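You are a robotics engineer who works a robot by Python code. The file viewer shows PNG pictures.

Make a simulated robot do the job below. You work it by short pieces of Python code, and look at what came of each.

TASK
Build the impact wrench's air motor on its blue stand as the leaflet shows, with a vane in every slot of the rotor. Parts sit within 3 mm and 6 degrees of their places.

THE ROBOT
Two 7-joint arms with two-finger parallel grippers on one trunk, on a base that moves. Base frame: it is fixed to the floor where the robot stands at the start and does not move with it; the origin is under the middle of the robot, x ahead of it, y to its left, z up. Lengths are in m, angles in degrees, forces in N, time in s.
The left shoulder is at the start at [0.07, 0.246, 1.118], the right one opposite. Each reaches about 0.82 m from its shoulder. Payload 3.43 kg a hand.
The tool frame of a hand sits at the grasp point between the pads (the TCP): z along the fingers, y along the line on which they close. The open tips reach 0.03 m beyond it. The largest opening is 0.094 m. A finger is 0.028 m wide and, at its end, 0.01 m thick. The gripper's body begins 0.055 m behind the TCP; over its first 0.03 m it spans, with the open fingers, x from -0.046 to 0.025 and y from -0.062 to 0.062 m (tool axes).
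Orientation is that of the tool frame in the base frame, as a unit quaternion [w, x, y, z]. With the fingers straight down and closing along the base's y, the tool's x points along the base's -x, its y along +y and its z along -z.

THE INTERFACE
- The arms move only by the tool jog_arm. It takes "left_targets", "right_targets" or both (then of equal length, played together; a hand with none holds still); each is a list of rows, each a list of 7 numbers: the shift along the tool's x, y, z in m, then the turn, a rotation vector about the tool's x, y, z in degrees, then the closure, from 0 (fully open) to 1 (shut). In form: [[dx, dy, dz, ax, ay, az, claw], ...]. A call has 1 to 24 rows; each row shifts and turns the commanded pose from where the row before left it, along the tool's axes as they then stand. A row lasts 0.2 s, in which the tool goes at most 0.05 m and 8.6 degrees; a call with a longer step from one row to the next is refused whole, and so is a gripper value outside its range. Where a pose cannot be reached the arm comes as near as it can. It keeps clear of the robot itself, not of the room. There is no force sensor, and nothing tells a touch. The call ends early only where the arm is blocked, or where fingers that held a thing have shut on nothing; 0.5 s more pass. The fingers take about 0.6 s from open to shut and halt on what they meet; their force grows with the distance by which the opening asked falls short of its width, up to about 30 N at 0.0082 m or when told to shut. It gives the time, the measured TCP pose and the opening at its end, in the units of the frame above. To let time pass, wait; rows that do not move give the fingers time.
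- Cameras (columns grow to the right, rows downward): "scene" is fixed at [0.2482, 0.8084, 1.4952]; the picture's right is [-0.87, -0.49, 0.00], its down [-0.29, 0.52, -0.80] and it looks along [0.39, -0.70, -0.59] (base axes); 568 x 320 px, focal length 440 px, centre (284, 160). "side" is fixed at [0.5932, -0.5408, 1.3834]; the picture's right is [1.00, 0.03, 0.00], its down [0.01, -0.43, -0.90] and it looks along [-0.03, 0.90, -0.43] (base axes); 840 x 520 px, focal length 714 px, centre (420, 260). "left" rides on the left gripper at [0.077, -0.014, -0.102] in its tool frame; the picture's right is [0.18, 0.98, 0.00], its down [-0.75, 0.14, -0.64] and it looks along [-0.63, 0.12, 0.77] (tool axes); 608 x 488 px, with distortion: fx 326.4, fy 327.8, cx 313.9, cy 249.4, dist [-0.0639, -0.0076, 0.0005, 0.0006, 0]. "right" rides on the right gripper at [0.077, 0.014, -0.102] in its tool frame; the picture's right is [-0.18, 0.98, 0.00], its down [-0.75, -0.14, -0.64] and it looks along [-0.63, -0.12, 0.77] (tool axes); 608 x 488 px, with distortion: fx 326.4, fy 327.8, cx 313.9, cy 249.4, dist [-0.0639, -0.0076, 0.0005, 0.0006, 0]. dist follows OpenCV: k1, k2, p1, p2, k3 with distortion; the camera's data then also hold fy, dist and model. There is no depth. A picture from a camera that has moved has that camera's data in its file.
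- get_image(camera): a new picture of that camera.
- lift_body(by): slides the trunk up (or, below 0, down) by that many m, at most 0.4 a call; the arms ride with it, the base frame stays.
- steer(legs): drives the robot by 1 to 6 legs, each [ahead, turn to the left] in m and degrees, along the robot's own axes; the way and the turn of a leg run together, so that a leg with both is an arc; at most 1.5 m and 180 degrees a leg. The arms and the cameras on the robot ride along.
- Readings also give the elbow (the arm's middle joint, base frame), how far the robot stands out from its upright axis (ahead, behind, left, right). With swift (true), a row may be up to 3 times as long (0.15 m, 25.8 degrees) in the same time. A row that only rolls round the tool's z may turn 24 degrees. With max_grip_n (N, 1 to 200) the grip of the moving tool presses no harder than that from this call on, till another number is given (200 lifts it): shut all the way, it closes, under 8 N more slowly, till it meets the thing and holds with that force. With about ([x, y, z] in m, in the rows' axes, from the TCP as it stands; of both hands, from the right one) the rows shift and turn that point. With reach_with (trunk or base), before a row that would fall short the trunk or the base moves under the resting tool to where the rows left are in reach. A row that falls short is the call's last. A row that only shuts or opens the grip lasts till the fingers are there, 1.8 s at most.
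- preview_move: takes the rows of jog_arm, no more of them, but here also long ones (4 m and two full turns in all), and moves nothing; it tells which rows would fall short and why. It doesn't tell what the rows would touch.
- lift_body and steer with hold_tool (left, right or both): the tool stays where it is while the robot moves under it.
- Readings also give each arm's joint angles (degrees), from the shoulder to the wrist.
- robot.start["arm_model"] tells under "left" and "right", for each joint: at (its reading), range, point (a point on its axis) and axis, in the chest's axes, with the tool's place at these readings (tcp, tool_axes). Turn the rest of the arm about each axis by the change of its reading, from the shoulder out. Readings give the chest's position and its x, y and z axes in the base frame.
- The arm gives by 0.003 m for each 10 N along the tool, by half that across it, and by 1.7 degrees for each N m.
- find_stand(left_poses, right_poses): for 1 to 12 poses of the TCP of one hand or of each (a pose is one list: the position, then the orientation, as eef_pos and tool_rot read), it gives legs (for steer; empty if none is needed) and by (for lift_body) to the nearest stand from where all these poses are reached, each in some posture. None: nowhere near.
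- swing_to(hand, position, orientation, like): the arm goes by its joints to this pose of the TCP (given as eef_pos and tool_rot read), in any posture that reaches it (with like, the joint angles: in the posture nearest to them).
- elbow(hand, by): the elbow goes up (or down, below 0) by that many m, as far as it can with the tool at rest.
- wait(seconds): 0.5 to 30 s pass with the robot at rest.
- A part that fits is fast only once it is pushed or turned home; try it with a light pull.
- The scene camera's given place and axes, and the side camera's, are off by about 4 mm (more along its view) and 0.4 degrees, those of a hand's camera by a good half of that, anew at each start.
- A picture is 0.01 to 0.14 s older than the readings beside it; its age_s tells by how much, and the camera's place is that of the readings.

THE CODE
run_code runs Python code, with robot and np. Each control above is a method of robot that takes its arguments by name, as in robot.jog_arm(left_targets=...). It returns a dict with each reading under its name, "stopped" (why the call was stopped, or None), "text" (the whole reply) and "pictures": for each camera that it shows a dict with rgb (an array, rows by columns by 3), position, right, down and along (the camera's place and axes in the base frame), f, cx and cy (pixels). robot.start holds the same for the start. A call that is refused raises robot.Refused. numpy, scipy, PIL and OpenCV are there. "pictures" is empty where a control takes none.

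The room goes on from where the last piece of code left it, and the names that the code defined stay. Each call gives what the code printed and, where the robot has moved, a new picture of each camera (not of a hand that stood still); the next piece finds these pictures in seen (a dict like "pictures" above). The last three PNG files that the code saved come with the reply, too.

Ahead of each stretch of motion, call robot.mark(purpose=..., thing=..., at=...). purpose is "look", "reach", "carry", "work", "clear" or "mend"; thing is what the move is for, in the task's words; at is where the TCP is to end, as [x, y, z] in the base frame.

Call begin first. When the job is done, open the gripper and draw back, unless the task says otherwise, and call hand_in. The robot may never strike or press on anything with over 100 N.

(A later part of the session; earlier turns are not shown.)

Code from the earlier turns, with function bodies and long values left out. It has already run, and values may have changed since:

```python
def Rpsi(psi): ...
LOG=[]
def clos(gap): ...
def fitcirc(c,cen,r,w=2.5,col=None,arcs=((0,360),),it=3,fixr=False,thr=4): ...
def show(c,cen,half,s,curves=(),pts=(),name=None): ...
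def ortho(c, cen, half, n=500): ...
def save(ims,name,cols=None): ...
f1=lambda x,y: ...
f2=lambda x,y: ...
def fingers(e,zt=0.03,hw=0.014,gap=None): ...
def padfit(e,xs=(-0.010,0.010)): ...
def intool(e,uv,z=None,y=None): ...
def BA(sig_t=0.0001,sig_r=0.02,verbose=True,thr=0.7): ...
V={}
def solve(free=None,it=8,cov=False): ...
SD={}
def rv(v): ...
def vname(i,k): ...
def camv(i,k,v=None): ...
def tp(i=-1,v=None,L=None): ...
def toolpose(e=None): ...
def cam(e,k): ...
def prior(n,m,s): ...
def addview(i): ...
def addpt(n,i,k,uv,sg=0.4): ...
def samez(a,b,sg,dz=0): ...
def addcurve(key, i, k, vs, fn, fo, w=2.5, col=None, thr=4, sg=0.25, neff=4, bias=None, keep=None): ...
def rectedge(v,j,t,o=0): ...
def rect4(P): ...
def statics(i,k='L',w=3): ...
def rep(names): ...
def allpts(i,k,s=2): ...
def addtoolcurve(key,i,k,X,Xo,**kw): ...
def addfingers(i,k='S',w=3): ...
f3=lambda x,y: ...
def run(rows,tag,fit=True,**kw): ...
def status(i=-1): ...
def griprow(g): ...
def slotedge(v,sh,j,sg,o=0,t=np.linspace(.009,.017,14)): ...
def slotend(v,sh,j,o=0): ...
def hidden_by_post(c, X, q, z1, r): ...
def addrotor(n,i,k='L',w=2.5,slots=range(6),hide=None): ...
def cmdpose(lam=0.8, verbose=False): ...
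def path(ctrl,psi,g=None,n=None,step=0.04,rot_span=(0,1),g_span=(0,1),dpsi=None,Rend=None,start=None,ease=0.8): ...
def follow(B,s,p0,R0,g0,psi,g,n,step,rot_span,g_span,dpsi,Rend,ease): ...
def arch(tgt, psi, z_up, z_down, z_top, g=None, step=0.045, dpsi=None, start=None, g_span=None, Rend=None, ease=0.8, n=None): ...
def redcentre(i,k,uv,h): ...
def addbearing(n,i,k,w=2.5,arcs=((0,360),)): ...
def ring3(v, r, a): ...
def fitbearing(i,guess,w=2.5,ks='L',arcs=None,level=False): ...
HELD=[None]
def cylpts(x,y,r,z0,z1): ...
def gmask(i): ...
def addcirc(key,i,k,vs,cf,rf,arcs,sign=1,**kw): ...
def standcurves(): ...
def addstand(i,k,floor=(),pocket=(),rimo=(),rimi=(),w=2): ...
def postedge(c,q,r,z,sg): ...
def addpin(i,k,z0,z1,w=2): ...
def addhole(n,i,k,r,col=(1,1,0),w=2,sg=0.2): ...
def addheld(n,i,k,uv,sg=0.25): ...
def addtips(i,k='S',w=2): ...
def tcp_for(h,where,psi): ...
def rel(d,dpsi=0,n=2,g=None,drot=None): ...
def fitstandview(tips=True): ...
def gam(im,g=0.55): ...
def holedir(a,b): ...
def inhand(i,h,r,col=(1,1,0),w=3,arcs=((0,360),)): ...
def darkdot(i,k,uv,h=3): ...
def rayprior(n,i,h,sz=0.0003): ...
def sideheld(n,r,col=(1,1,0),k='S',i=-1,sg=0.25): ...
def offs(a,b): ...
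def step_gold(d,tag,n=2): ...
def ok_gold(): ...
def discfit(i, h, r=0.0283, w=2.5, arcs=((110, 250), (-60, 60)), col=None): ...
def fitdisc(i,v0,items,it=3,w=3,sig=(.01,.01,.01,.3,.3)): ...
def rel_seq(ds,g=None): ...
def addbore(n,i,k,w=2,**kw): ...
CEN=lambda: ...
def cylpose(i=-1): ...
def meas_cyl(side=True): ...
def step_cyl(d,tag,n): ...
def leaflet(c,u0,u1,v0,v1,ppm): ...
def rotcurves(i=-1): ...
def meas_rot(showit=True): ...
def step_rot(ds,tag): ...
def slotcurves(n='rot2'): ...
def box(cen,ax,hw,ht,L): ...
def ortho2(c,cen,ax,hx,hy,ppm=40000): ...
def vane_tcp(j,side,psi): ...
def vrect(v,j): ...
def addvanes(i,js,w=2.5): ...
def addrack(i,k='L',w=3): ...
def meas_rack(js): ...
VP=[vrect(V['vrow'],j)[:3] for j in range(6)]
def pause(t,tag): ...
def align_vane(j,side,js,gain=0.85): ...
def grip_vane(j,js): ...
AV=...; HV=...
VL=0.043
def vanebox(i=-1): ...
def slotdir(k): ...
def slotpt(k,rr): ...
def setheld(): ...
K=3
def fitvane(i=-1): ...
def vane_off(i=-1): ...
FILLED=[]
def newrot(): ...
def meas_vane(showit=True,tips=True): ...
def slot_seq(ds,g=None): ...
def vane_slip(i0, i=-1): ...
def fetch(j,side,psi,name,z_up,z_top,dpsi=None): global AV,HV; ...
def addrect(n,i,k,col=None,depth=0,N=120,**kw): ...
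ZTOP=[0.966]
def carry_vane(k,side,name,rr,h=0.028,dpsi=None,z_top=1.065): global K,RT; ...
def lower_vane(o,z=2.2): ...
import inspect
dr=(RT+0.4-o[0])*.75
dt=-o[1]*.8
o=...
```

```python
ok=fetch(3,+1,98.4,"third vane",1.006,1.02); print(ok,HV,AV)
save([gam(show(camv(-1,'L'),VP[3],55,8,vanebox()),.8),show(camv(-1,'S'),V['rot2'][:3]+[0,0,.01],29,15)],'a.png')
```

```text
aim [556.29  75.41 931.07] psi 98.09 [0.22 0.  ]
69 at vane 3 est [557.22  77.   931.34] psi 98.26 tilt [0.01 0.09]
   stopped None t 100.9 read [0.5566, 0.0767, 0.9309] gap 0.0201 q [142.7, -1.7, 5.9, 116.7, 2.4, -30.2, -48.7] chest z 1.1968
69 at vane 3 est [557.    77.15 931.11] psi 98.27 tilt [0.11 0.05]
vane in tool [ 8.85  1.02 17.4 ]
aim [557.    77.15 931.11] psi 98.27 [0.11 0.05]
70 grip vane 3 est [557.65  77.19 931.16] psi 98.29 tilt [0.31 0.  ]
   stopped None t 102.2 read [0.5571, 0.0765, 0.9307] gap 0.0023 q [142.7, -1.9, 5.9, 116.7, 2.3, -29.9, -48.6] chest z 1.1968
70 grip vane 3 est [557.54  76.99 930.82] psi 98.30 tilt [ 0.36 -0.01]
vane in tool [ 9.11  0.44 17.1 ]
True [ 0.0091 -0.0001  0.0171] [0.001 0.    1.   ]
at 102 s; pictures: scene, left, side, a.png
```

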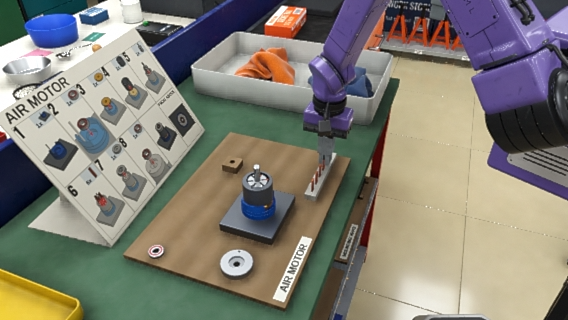

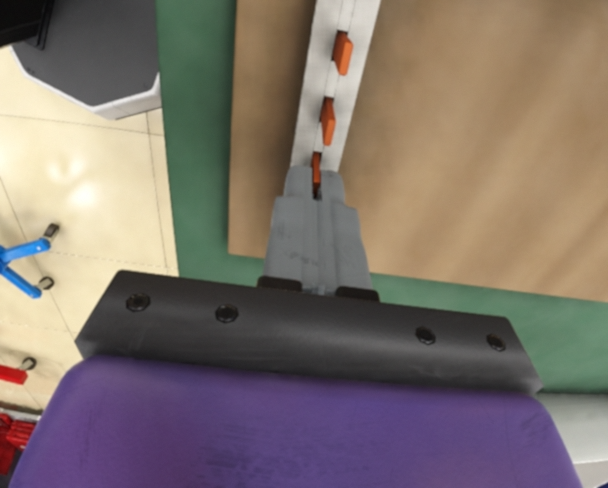

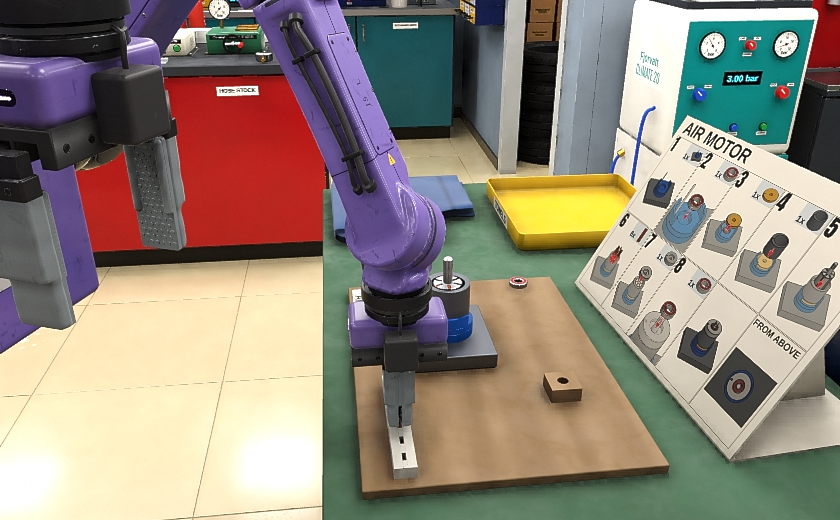

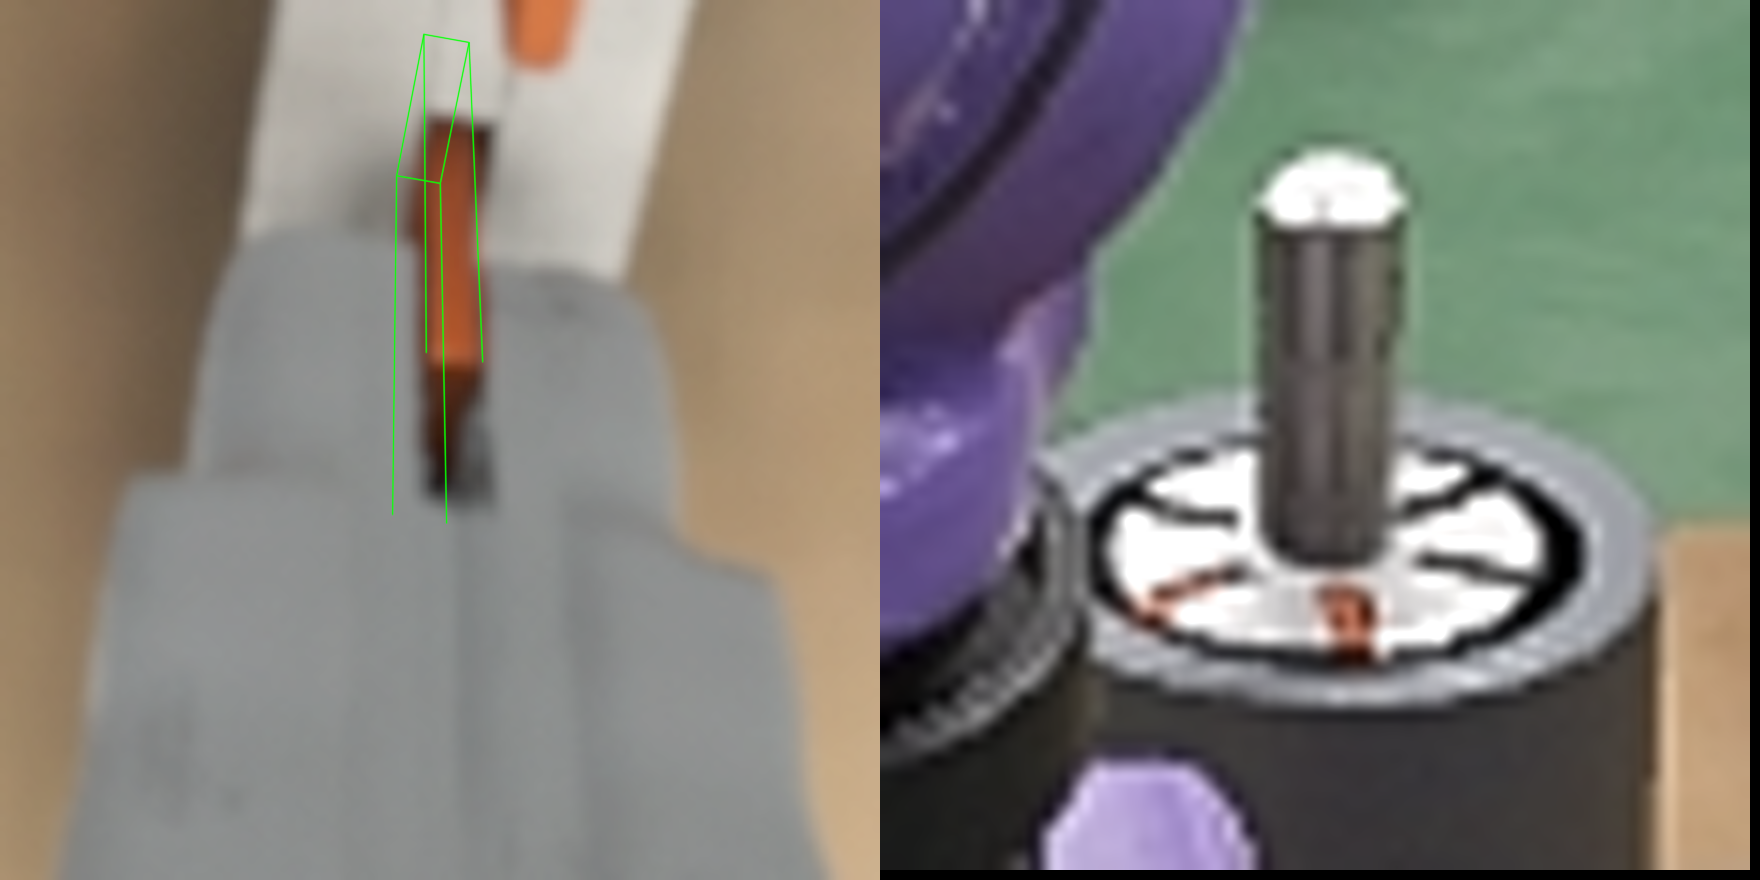

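```python
o=carry_vane(4,+1,"third vane",14.0); ym,xo=fitvane()
```

```text
aim [ 631.64  263.82 1052.51] psi 158.15 [ 0.27 -0.04]
71 vane over slot est [ 630.62  262.65 1051.96] psi 158.25 tilt [ 0.08 -0.17]
   stopped None t 105.2 read [0.6303, 0.2629, 1.052] gap 0.0023 q [153.9, 6.3, -22.0, 105.3, 20.9, -56.4, -18.2] chest z 1.1966
71 vane over slot est [ 630.62  262.65 1051.96] psi 158.25 tilt [ 0.08 -0.17]
   rotor moved [-0.05  0.29] turned 0.06 to 98.25 N 157 sd [0.05 0.05 0.05 3.04]
vane r 13.62 t -2.00 z 27.68 yaw -0.00 lean [ 0.08 -0.13]
vane y -1.38..1.24 mid -0.07; end x off -0.70
at 105 s; pictures: scene, left, side, a.png
```

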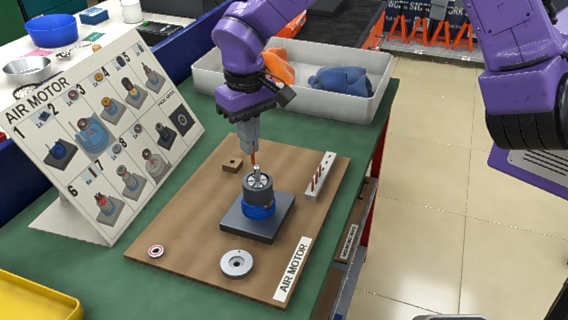

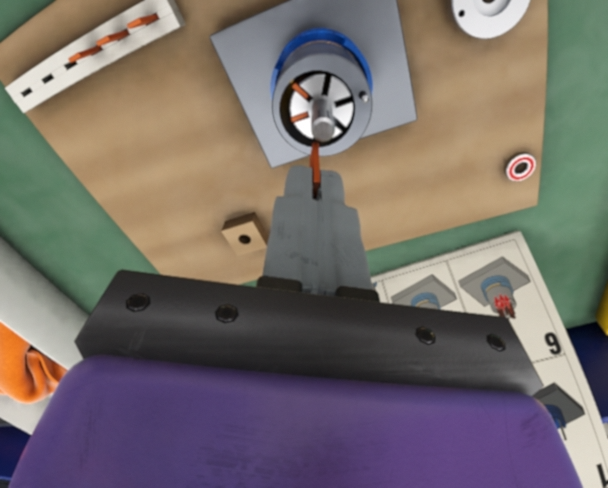

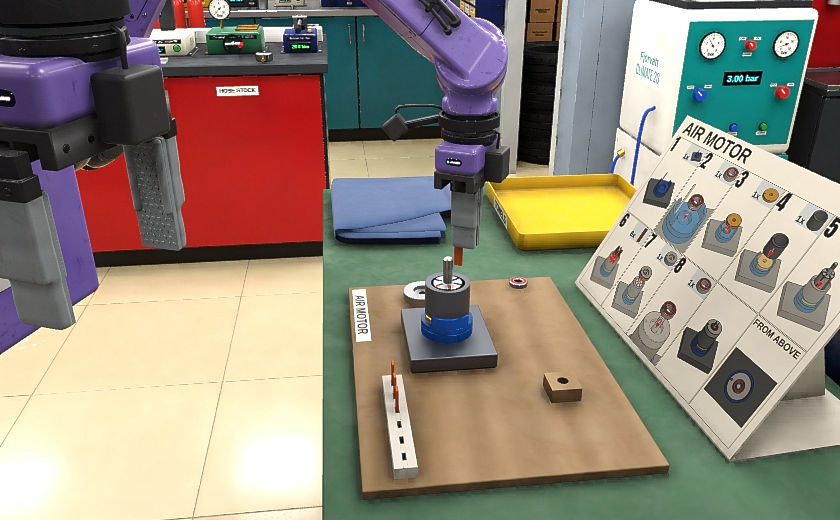

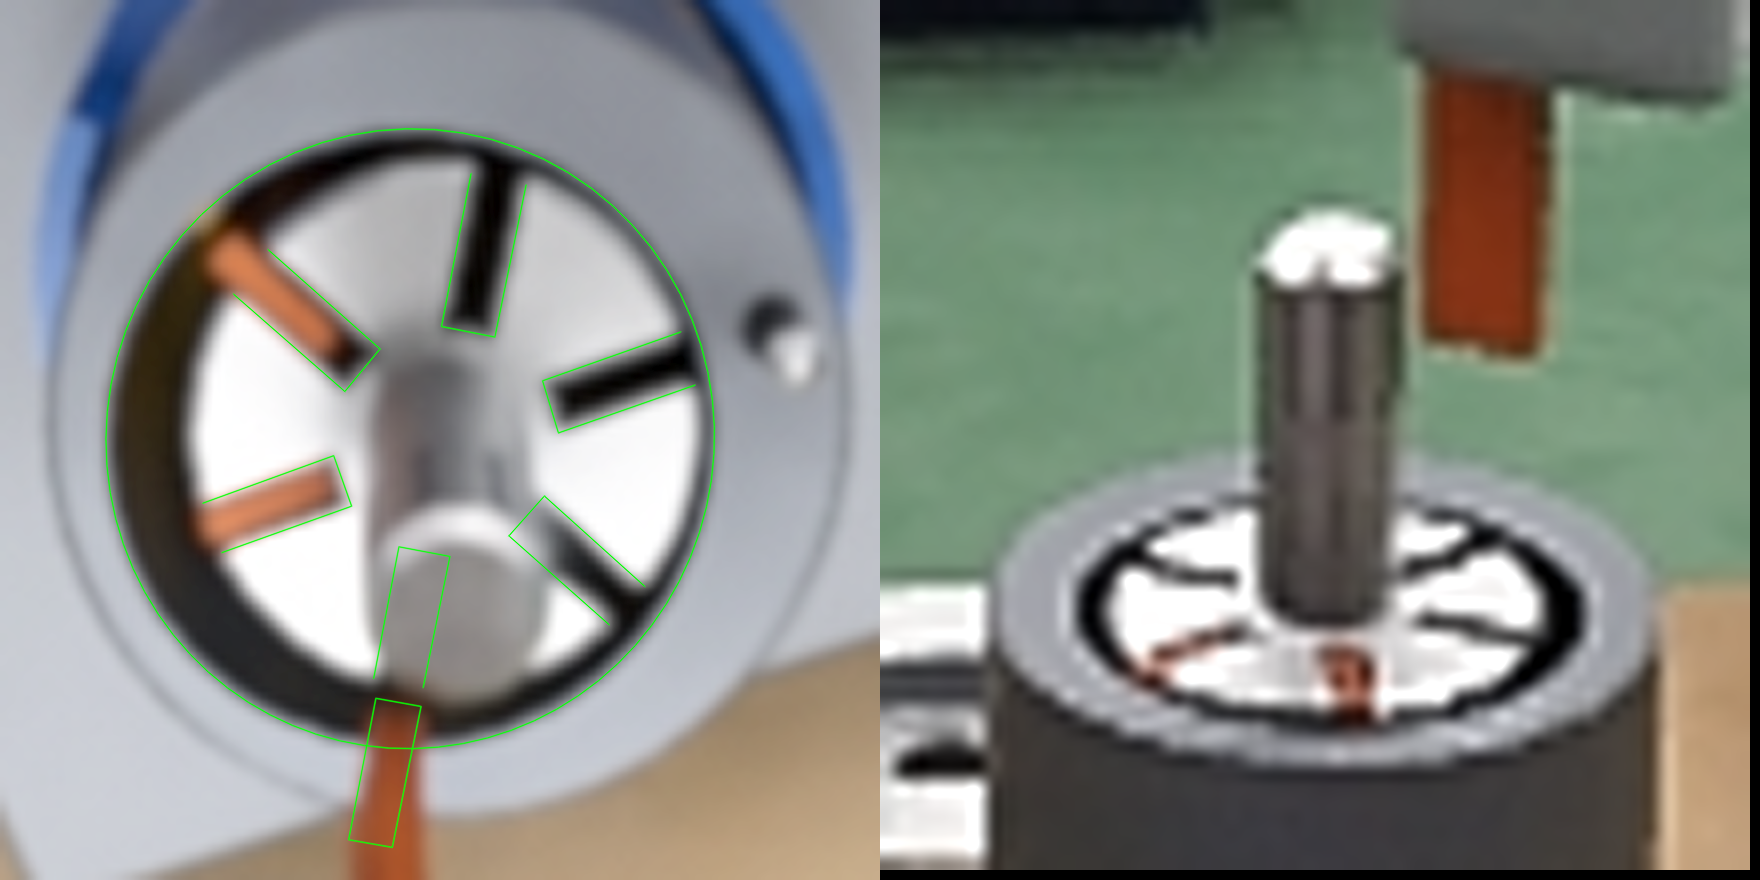

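```python
from scipy.ndimage import map_coordinates
def vaneprof(k,i=-1,z=-0.0005):
    c=camv(i,'L'); rs=np.arange(5,26,.25)*1e-3; X=np.array([slotpt(k,r)+[0,0,z] for r in rs]); u=c.proj(X)
    im=c.rgb.astype(float) if hasattr(c,'rgb') else c.im.astype(float)
    P=np.stack([map_coordinates(im[...,j],[u[:,1],u[:,0]],order=1) for j in range(3)],1); s=P[:,0]-P[:,2]
    top=np.median(s[(rs>.012)&(rs<.017)]); m=np.where(s>top/2)[0]; return rs[m[0]]*1e3,rs[m[-1]]*1e3,s.round(0)
c=camv(-1,'L'); print([a for a in dir(c) if not a.startswith('_')])
for k in (2,3): print(k,vaneprof(k))
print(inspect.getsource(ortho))
```

```text
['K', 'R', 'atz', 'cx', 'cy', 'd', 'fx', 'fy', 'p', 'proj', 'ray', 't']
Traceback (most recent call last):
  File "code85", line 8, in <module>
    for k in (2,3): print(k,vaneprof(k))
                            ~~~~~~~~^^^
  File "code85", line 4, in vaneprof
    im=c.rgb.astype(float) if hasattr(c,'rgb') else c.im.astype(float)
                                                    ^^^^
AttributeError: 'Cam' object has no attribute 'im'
at 105 s; pictures: none, as the robot has not moved
```

```python
def vaneprof(k,i=-1,z=-0.0005):
    c=camv(i,'L'); rs=np.arange(5,26,.25)*1e-3; X=np.array([slotpt(k,r)+[0,0,z] for r in rs]); u=c.proj(X)
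    im=c.p['rgb'].astype(float)
    P=np.stack([map_coordinates(im[...,j],[u[:,1],u[:,0]],order=1) for j in range(3)],1); s=P[:,0]-P[:,2]
    top=np.median(s[(rs>.012)&(rs<.017)]); m=np.where(s>top/2)[0]; return rs[m[0]]*1e3,rs[m[-1]]*1e3,s.round(0)
for k in (2,3): print(k,vaneprof(k))
```

```text
2 (np.float64(11.0), np.float64(21.750000000000004), array([ 10.,   9.,   8.,   8.,   6.,   5.,   3.,   1.,   1.,   0.,   0.,   0.,   0.,   1.,   3.,   4.,   7.,  11.,  15.,  21.,  28.,  37.,  48.,  59.,  72.,
        84.,  94., 105., 112., 117., 121., 123., 125., 126., 126., 127., 127., 126., 129., 128., 127., 130., 130., 128., 130., 130., 129., 131., 132., 132.,
       134., 135., 136., 139., 140., 141., 141., 139., 139., 135., 130., 125., 115., 104.,  94.,  84.,  75.,  68.,  63.,  58.,  54.,  47.,  38.,  29.,  20.,
        10.,   2.,  -4.,  -9., -12., -14., -15., -15., -15.]))
3 (np.float64(9.25), np.float64(19.0), array([ 12.,  11.,   9.,   7.,   6.,   4.,   3.,   2.,   1.,   2.,   4.,   6.,  14.,  21.,  30.,  42.,  53.,  65.,  76.,  85.,  91.,  96.,  98., 100., 103.,
       106., 109., 110., 110., 111., 112., 113., 114., 117., 116., 115., 116., 116., 117., 118., 121., 121., 122., 123., 124., 126., 128., 129., 129., 127.,
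       124., 121., 113., 106.,  97.,  83.,  71.,  57.,  44.,  34.,  25.,  18.,  14.,  11.,   9.,   9.,   9.,   9.,  10.,  10.,  10.,  11.,  10.,   8.,   7.,
         4.,   2.,  -1.,  -3.,  -6.,  -8., -10., -12., -13.]))
at 105 s; pictures: none, as the robot has not moved
```

```python
RT=13.9
dr=(RT-o[0])*.55; dt=-o[1]*.75; dz=2.0-o[2]
r=run(slot_seq([[dr,dt,dz*f] for f in(.2,.55,.85,1)]),'vane at slot'); o=meas_vane()
```

```text
aim [ 631.33  263.94 1026.28] psi 158.25 [ 0.08 -0.17]
72 vane at slot est [ 632.15  265.1  1026.57] psi 158.17 tilt [-0.02 -0.14]
   stopped None t 106.4 read [0.6328, 0.2649, 1.0275] gap 0.0023 q [150.8, 7.6, -21.6, 105.3, 19.8, -52.4, -19.9] chest z 1.1966
72 vane at slot est [ 632.15  265.1  1026.57] psi 158.17 tilt [-0.02 -0.14]
   rotor moved [ 0.1  -0.11] turned 0.00 to 98.25 N 158 sd [0.05 0.05 0.05 2.71]
vane r 13.89 t 0.91 z 2.30 yaw -0.08 lean [-0.03 -0.13]
at 106 s; pictures: scene, left, side, a.png
```

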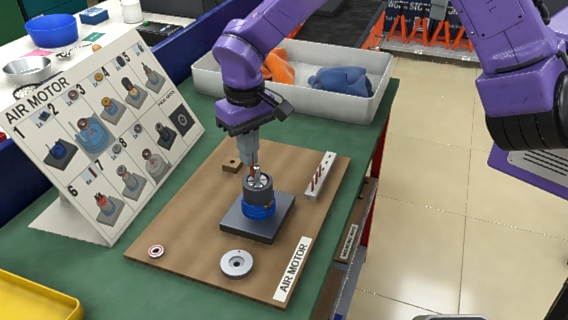

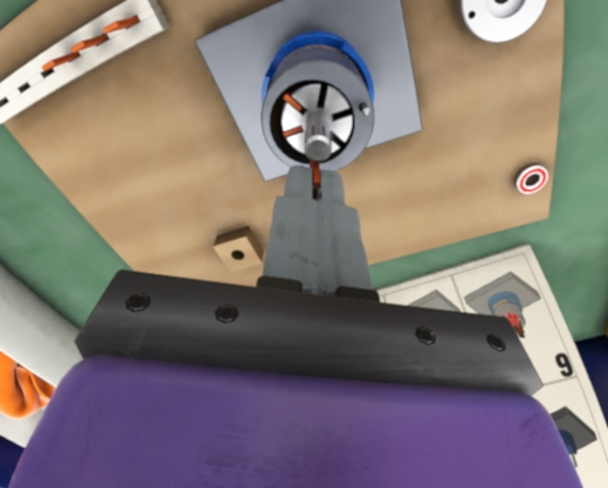

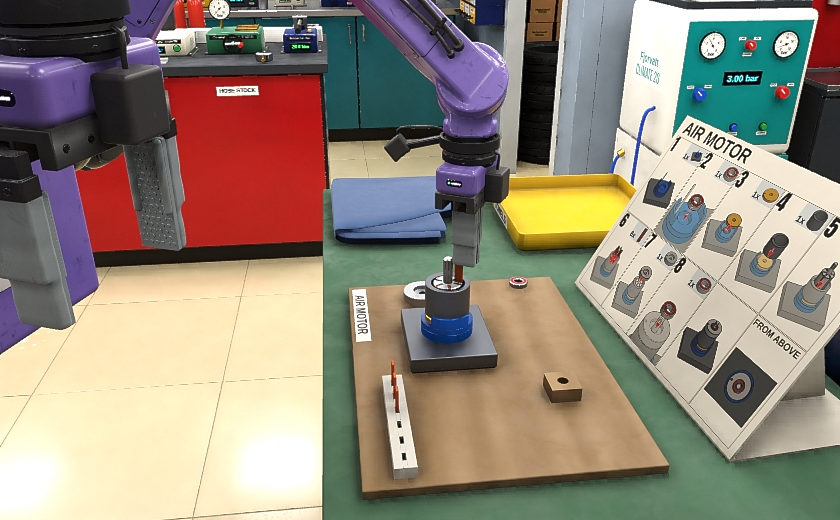

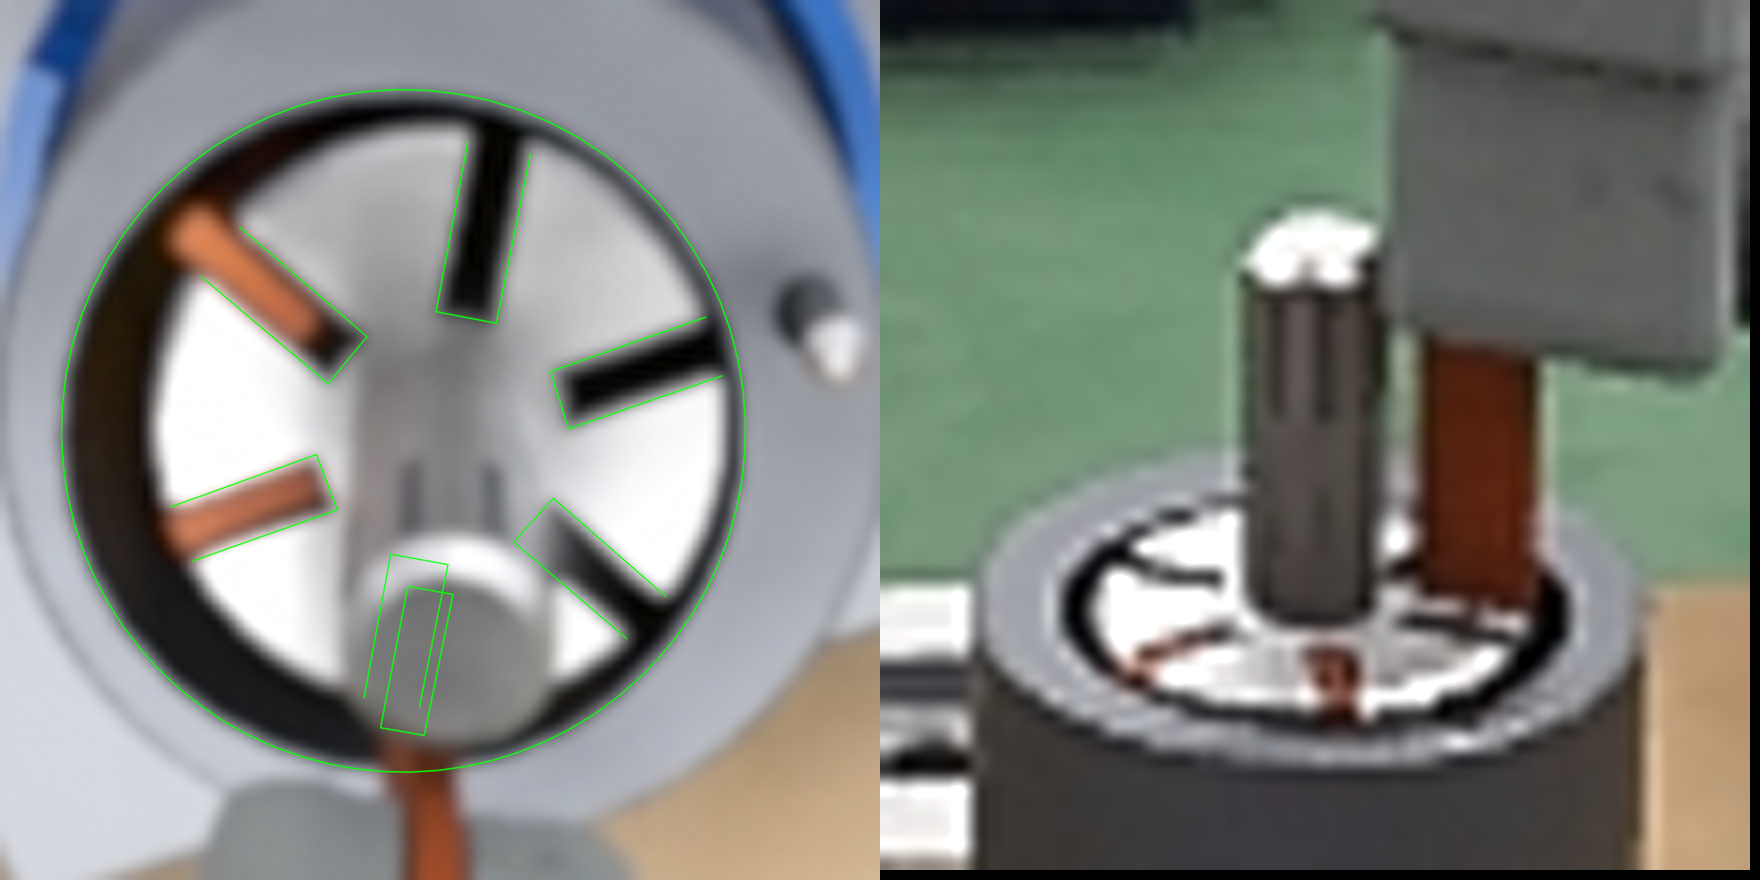

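```python
def feed(o,gain=.8):
    dr=(RT-o[0])*.75; dt=-o[1]*gain
    r=run(slot_seq([[dr,dt,min(0,(1.0-o[2])*.6)],[dr,dt,min(0,1.0-o[2])],[dr,dt,-2.4-o[2]]]),'vane feed'); LOG[-1]['contact']=True; return meas_vane()
o=feed(o)
```

```text
aim [ 631.88  264.42 1021.86] psi 158.17 [-0.02 -0.14]
73 vane feed est [ 631.25  263.92 1021.82] psi 158.18 tilt [ 0.08 -0.12]
   stopped None t 107.6 read [0.6306, 0.2639, 1.0214] gap 0.0023 q [150.4, 7.6, -21.4, 105.7, 19.7, -51.4, -20.1] chest z 1.1965
73 vane feed est [ 631.25  263.92 1021.82] psi 158.18 tilt [ 0.08 -0.12]
   rotor moved [-0.04  0.13] turned -0.05 to 98.20 N 158 sd [0.05 0.05 0.05 2.7 ]
vane r 13.67 t -0.57 z -2.45 yaw -0.02 lean [ 0.06 -0.09]
at 108 s; pictures: scene, left, side, a.png
```

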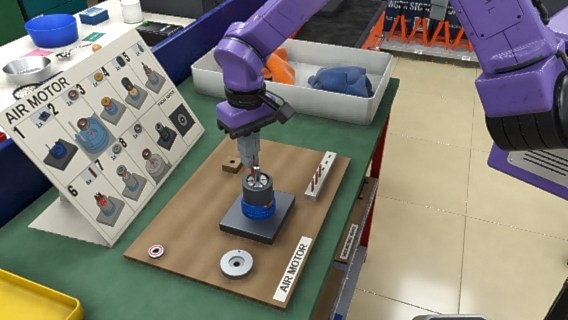

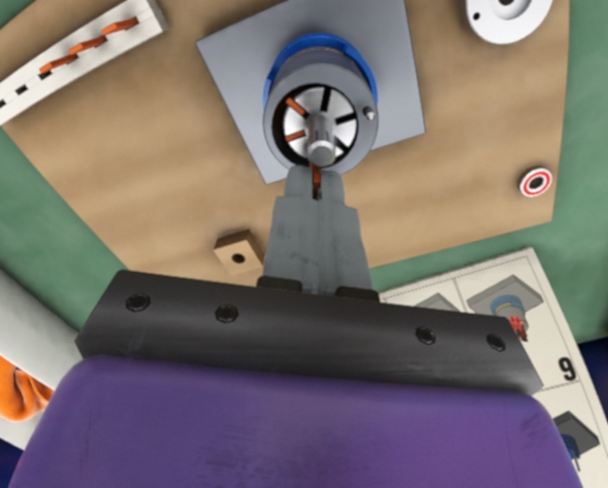

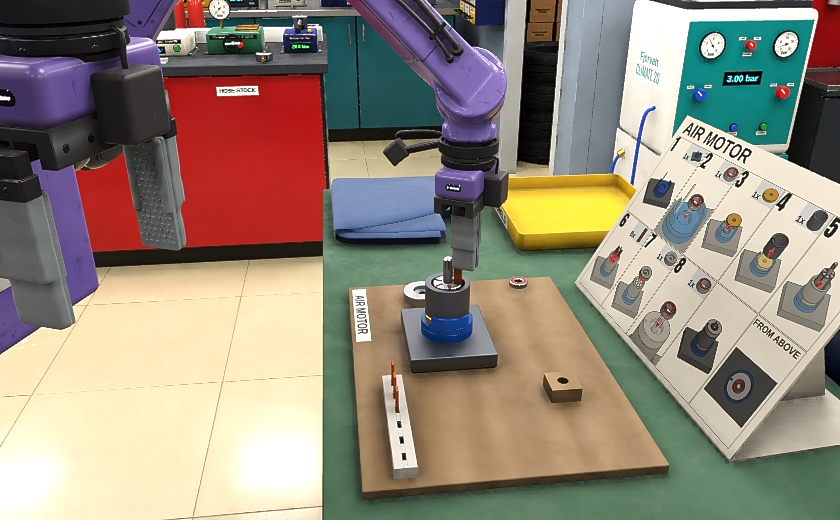

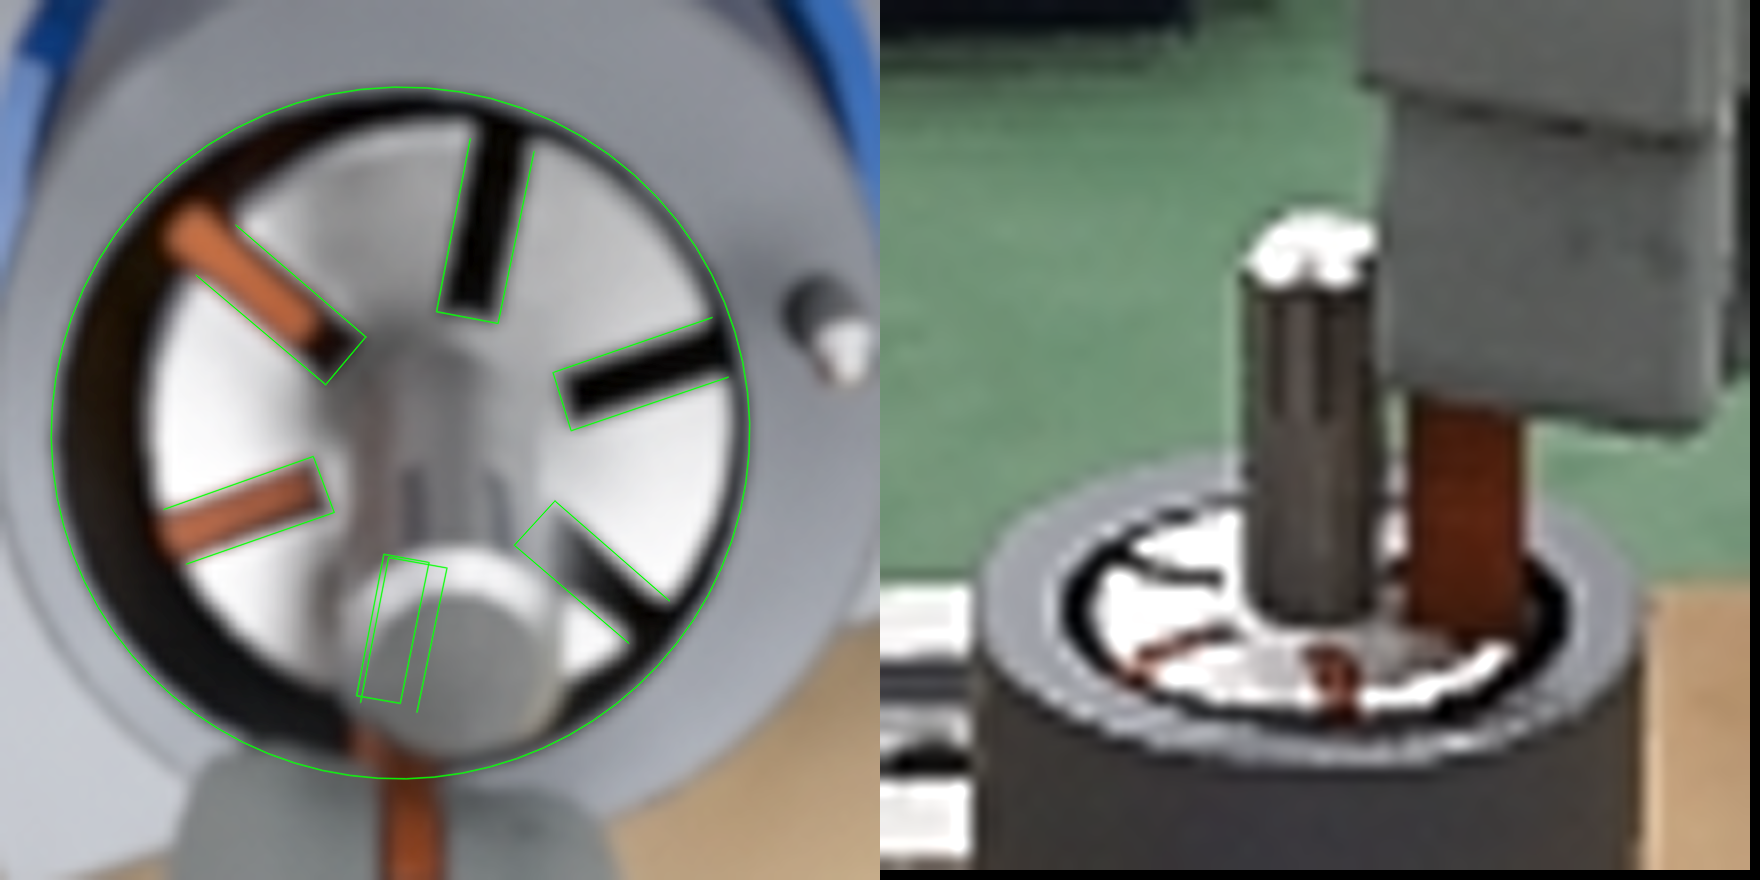

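```python
def down(o,zend=-23.5):
    dt=-o[1]*.5; dr=(RT-o[0])*.5; dz=zend-o[2]
    r=run(slot_seq([[dr,dt,dz*f] for f in(.14,.44,.79,1)]),'vane down'); LOG[-1]['contact']=True; return meas_vane()
def letgo(name,gap=0.014):
    robot.mark(purpose="clear",thing=name,at=[float(x) for x in tp()[0]])
    HELD[0]=None; r=run(griprow(clos(gap)),'vane released'); LOG[-1]['contact']=True; FILLED.append(K); return meas_vane()
o=down(o)
if o[2]<-22: o=letgo("third vane",0.022)
```

```text
aim [ 631.48  264.13 1000.78] psi 158.18 [ 0.08 -0.12]
74 vane down est [ 632.21  263.07 1001.08] psi 158.19 tilt [ 0.12 -0.07]
   stopped None t 108.8 read [0.6332, 0.2633, 1.0016] gap 0.0023 q [147.6, 8.4, -20.7, 105.6, 19.0, -48.1, -21.0] chest z 1.1966
74 vane down est [ 632.21  263.07 1001.08] psi 158.19 tilt [ 0.12 -0.07]
   rotor moved [-0.03 -0.27] turned -0.49 to 97.72 N 157 sd [0.04 0.04 0.05 2.43]
vane r 14.83 t -0.54 z -23.20 yaw 0.47 lean [ 0.08 -0.02]
aim [ 632.21  263.07 1001.08] psi 158.19 [ 0.12 -0.07]
75 vane released est [ 631.89  262.16 1001.03] psi 158.12 tilt [0.08 0.01]
   stopped None t 109.4 read [0.6323, 0.2621, 1.001] gap 0.0224 q [147.6, 8.3, -20.7, 105.6, 19.0, -48.0, -21.1] chest z 1.1966
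75 vane released est [ 631.89  262.16 1001.03] psi 158.12 tilt [0.08 0.01]
   rotor moved [0.15 0.21] turned -0.03 to 97.69 N 149 sd [0.05 0.05 0.05 2.81]
vane r 14.75 t -1.67 z -23.24 yaw 0.43 lean [0.01 0.04]
at 109 s; pictures: scene, left, side, a.png
```

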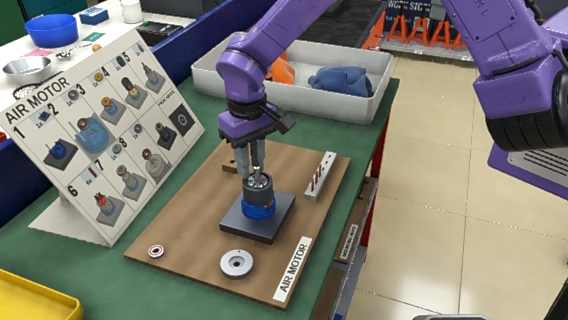

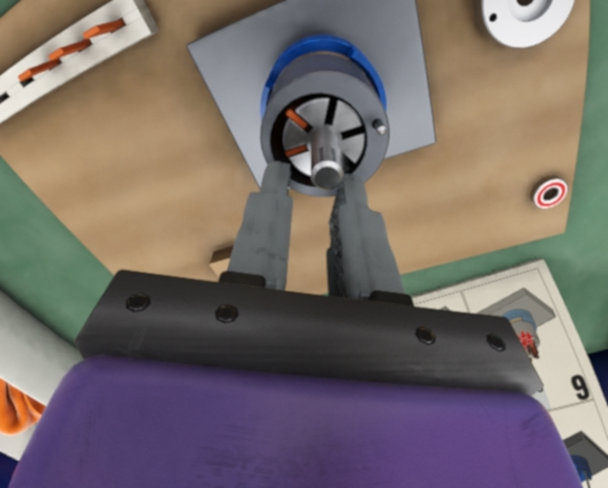

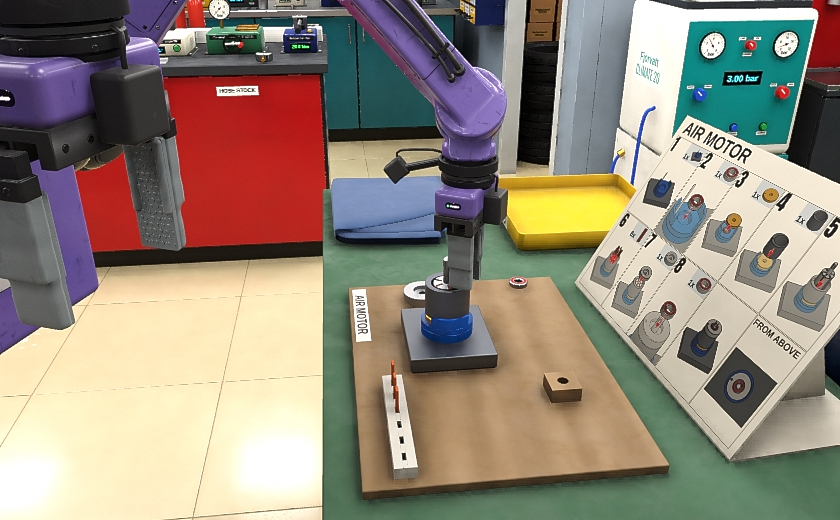

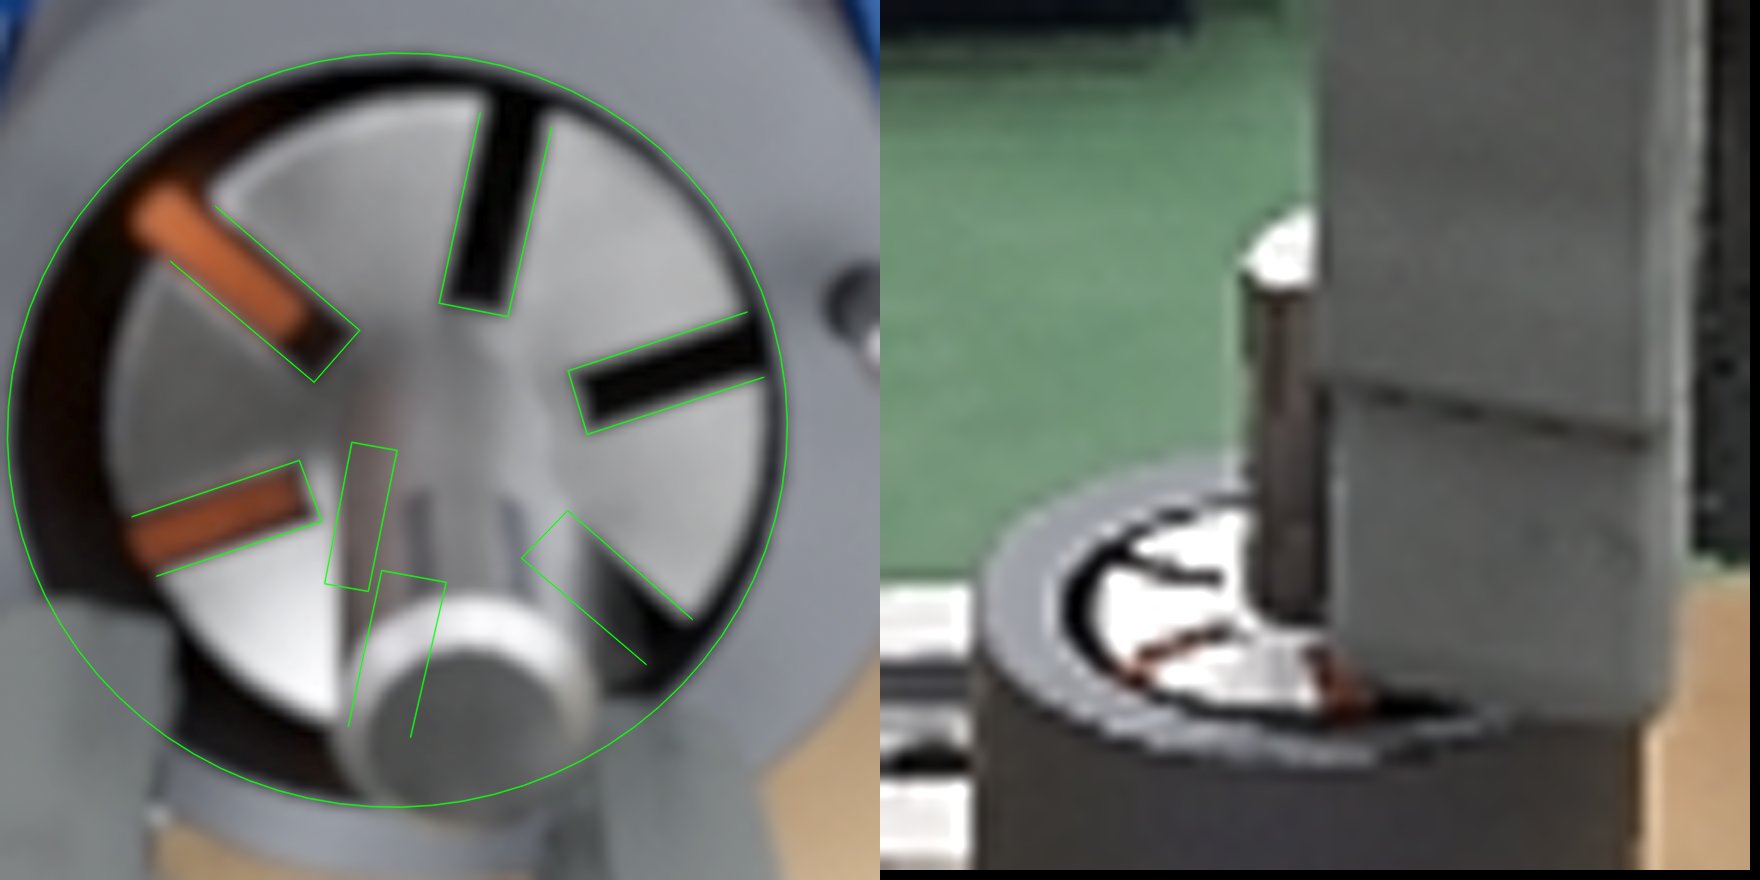

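```python
for ps in (158,175):
    tgt=np.array([*V['rot2'][:2],1.014]); p0=cmdpose()[0]
    rows=path([[p0[0],p0[1],1.014],tgt],ps,step=0.012,ease=1)
    turn=[[0,0,0,0,0,20,rows[-1][6]]]*9
    print(len(rows)); print(robot.preview_move(left_targets=rows+turn)['text'][:600])
print(np.round(rows,4))
```

```text
4
every row is in reach
4
every row is in reach
[[ 0.0008 -0.     -0.0046 -0.0099  0.0103 -2.6257  0.766 ]
 [ 0.0076  0.0002 -0.0066 -0.0234  0.021  -5.7764  0.766 ]
 [ 0.0101  0.0013 -0.002  -0.0254  0.0186 -5.7764  0.766 ]
 [ 0.0046  0.0011 -0.0002 -0.0121  0.0076 -2.6257  0.766 ]]
at 109 s; pictures: scene, side
```

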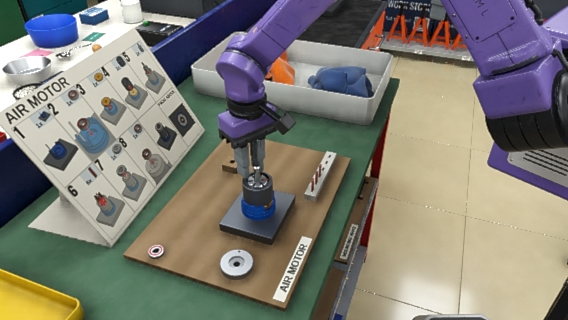

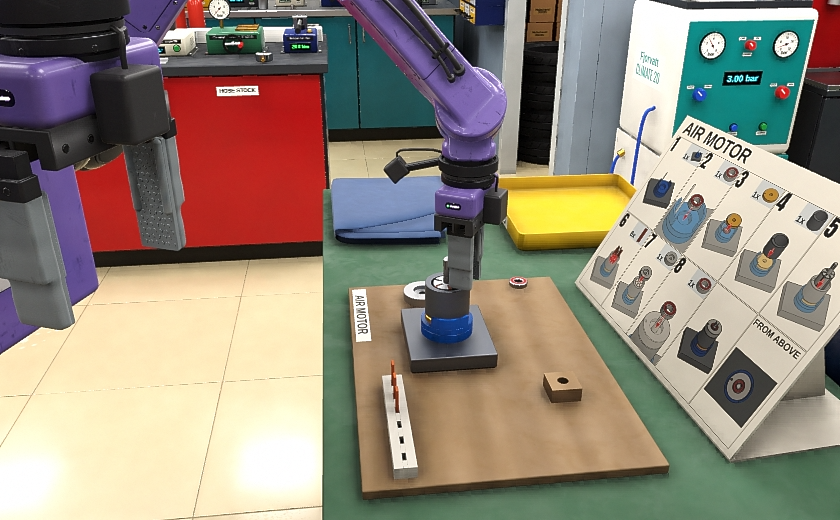

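```python
tgt=np.array([*V['rot2'][:2],1.014]); p0=cmdpose()[0]; print(p0,tp()[0])
tgt2=tgt+(p0-tp()[0])*0.4
robot.mark(purpose="reach",thing="rotor shaft",at=[float(x) for x in tgt])
rows=path([[p0[0],p0[1],1.014],tgt2],170,step=0.012,ease=1)
r=run(rows,'at shaft')
def meas_rot(turn=0):
    n=vname(-1,'L'); solve([n]); V['rot2'][3]+=np.radians(turn); old=V['rot2'].copy(); newrot()
    hide=lambda c,X,u:hidden_by_post(c,X,V['pin'],.976,.003)
    for it in range(3): N=addrotor('rot2',-1,w=2.5,hide=hide); solve(['rot2'])
    status(); print('   rotor moved',((V['rot2']-old)[:2]*1e3).round(2),'turned %.2f to %.2f'%(np.degrees(V['rot2'][3]-old[3]),np.degrees(V['rot2'][3])),'N',N,'sd',(SD['rot2']*1e3).round(2))
    p,R=tp(); print('   shaft in tool',(R.T@(V['rot2'][:3]+[0,0,.027]-p)*1e3).round(2))
    b=V['rot2'][:3]; save([gam(show(camv(-1,'L'),b,55,8,slotcurves()),.8),show(camv(-1,'S'),b+[0,0,.015],29,15)],'a.png')
meas_rot()
```

```text
[0.6323 0.2645 1.0007] [0.6319 0.2622 1.001 ]
aim [ 610.19  271.3  1014.22] psi 169.92 [0.04 0.09]
76 at shaft est [ 610.7   273.45 1013.79] psi 169.96 tilt [-0.13 -0.33]
   stopped None t 110.6 read [0.6109, 0.2734, 1.0125] gap 0.0224 q [151.0, 5.5, -24.4, 110.1, 23.8, -48.7, -14.7] chest z 1.1966
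76 at shaft est [ 610.7   273.45 1013.79] psi 169.96 tilt [-0.13 -0.33]
   rotor moved [-0.09  0.08] turned 0.27 to 97.96 N 104 sd [0.07 0.06 0.05 3.88]
   shaft in tool [ 0.2  -0.62 22.64]
at 111 s; pictures: scene, left, side, a.png
```

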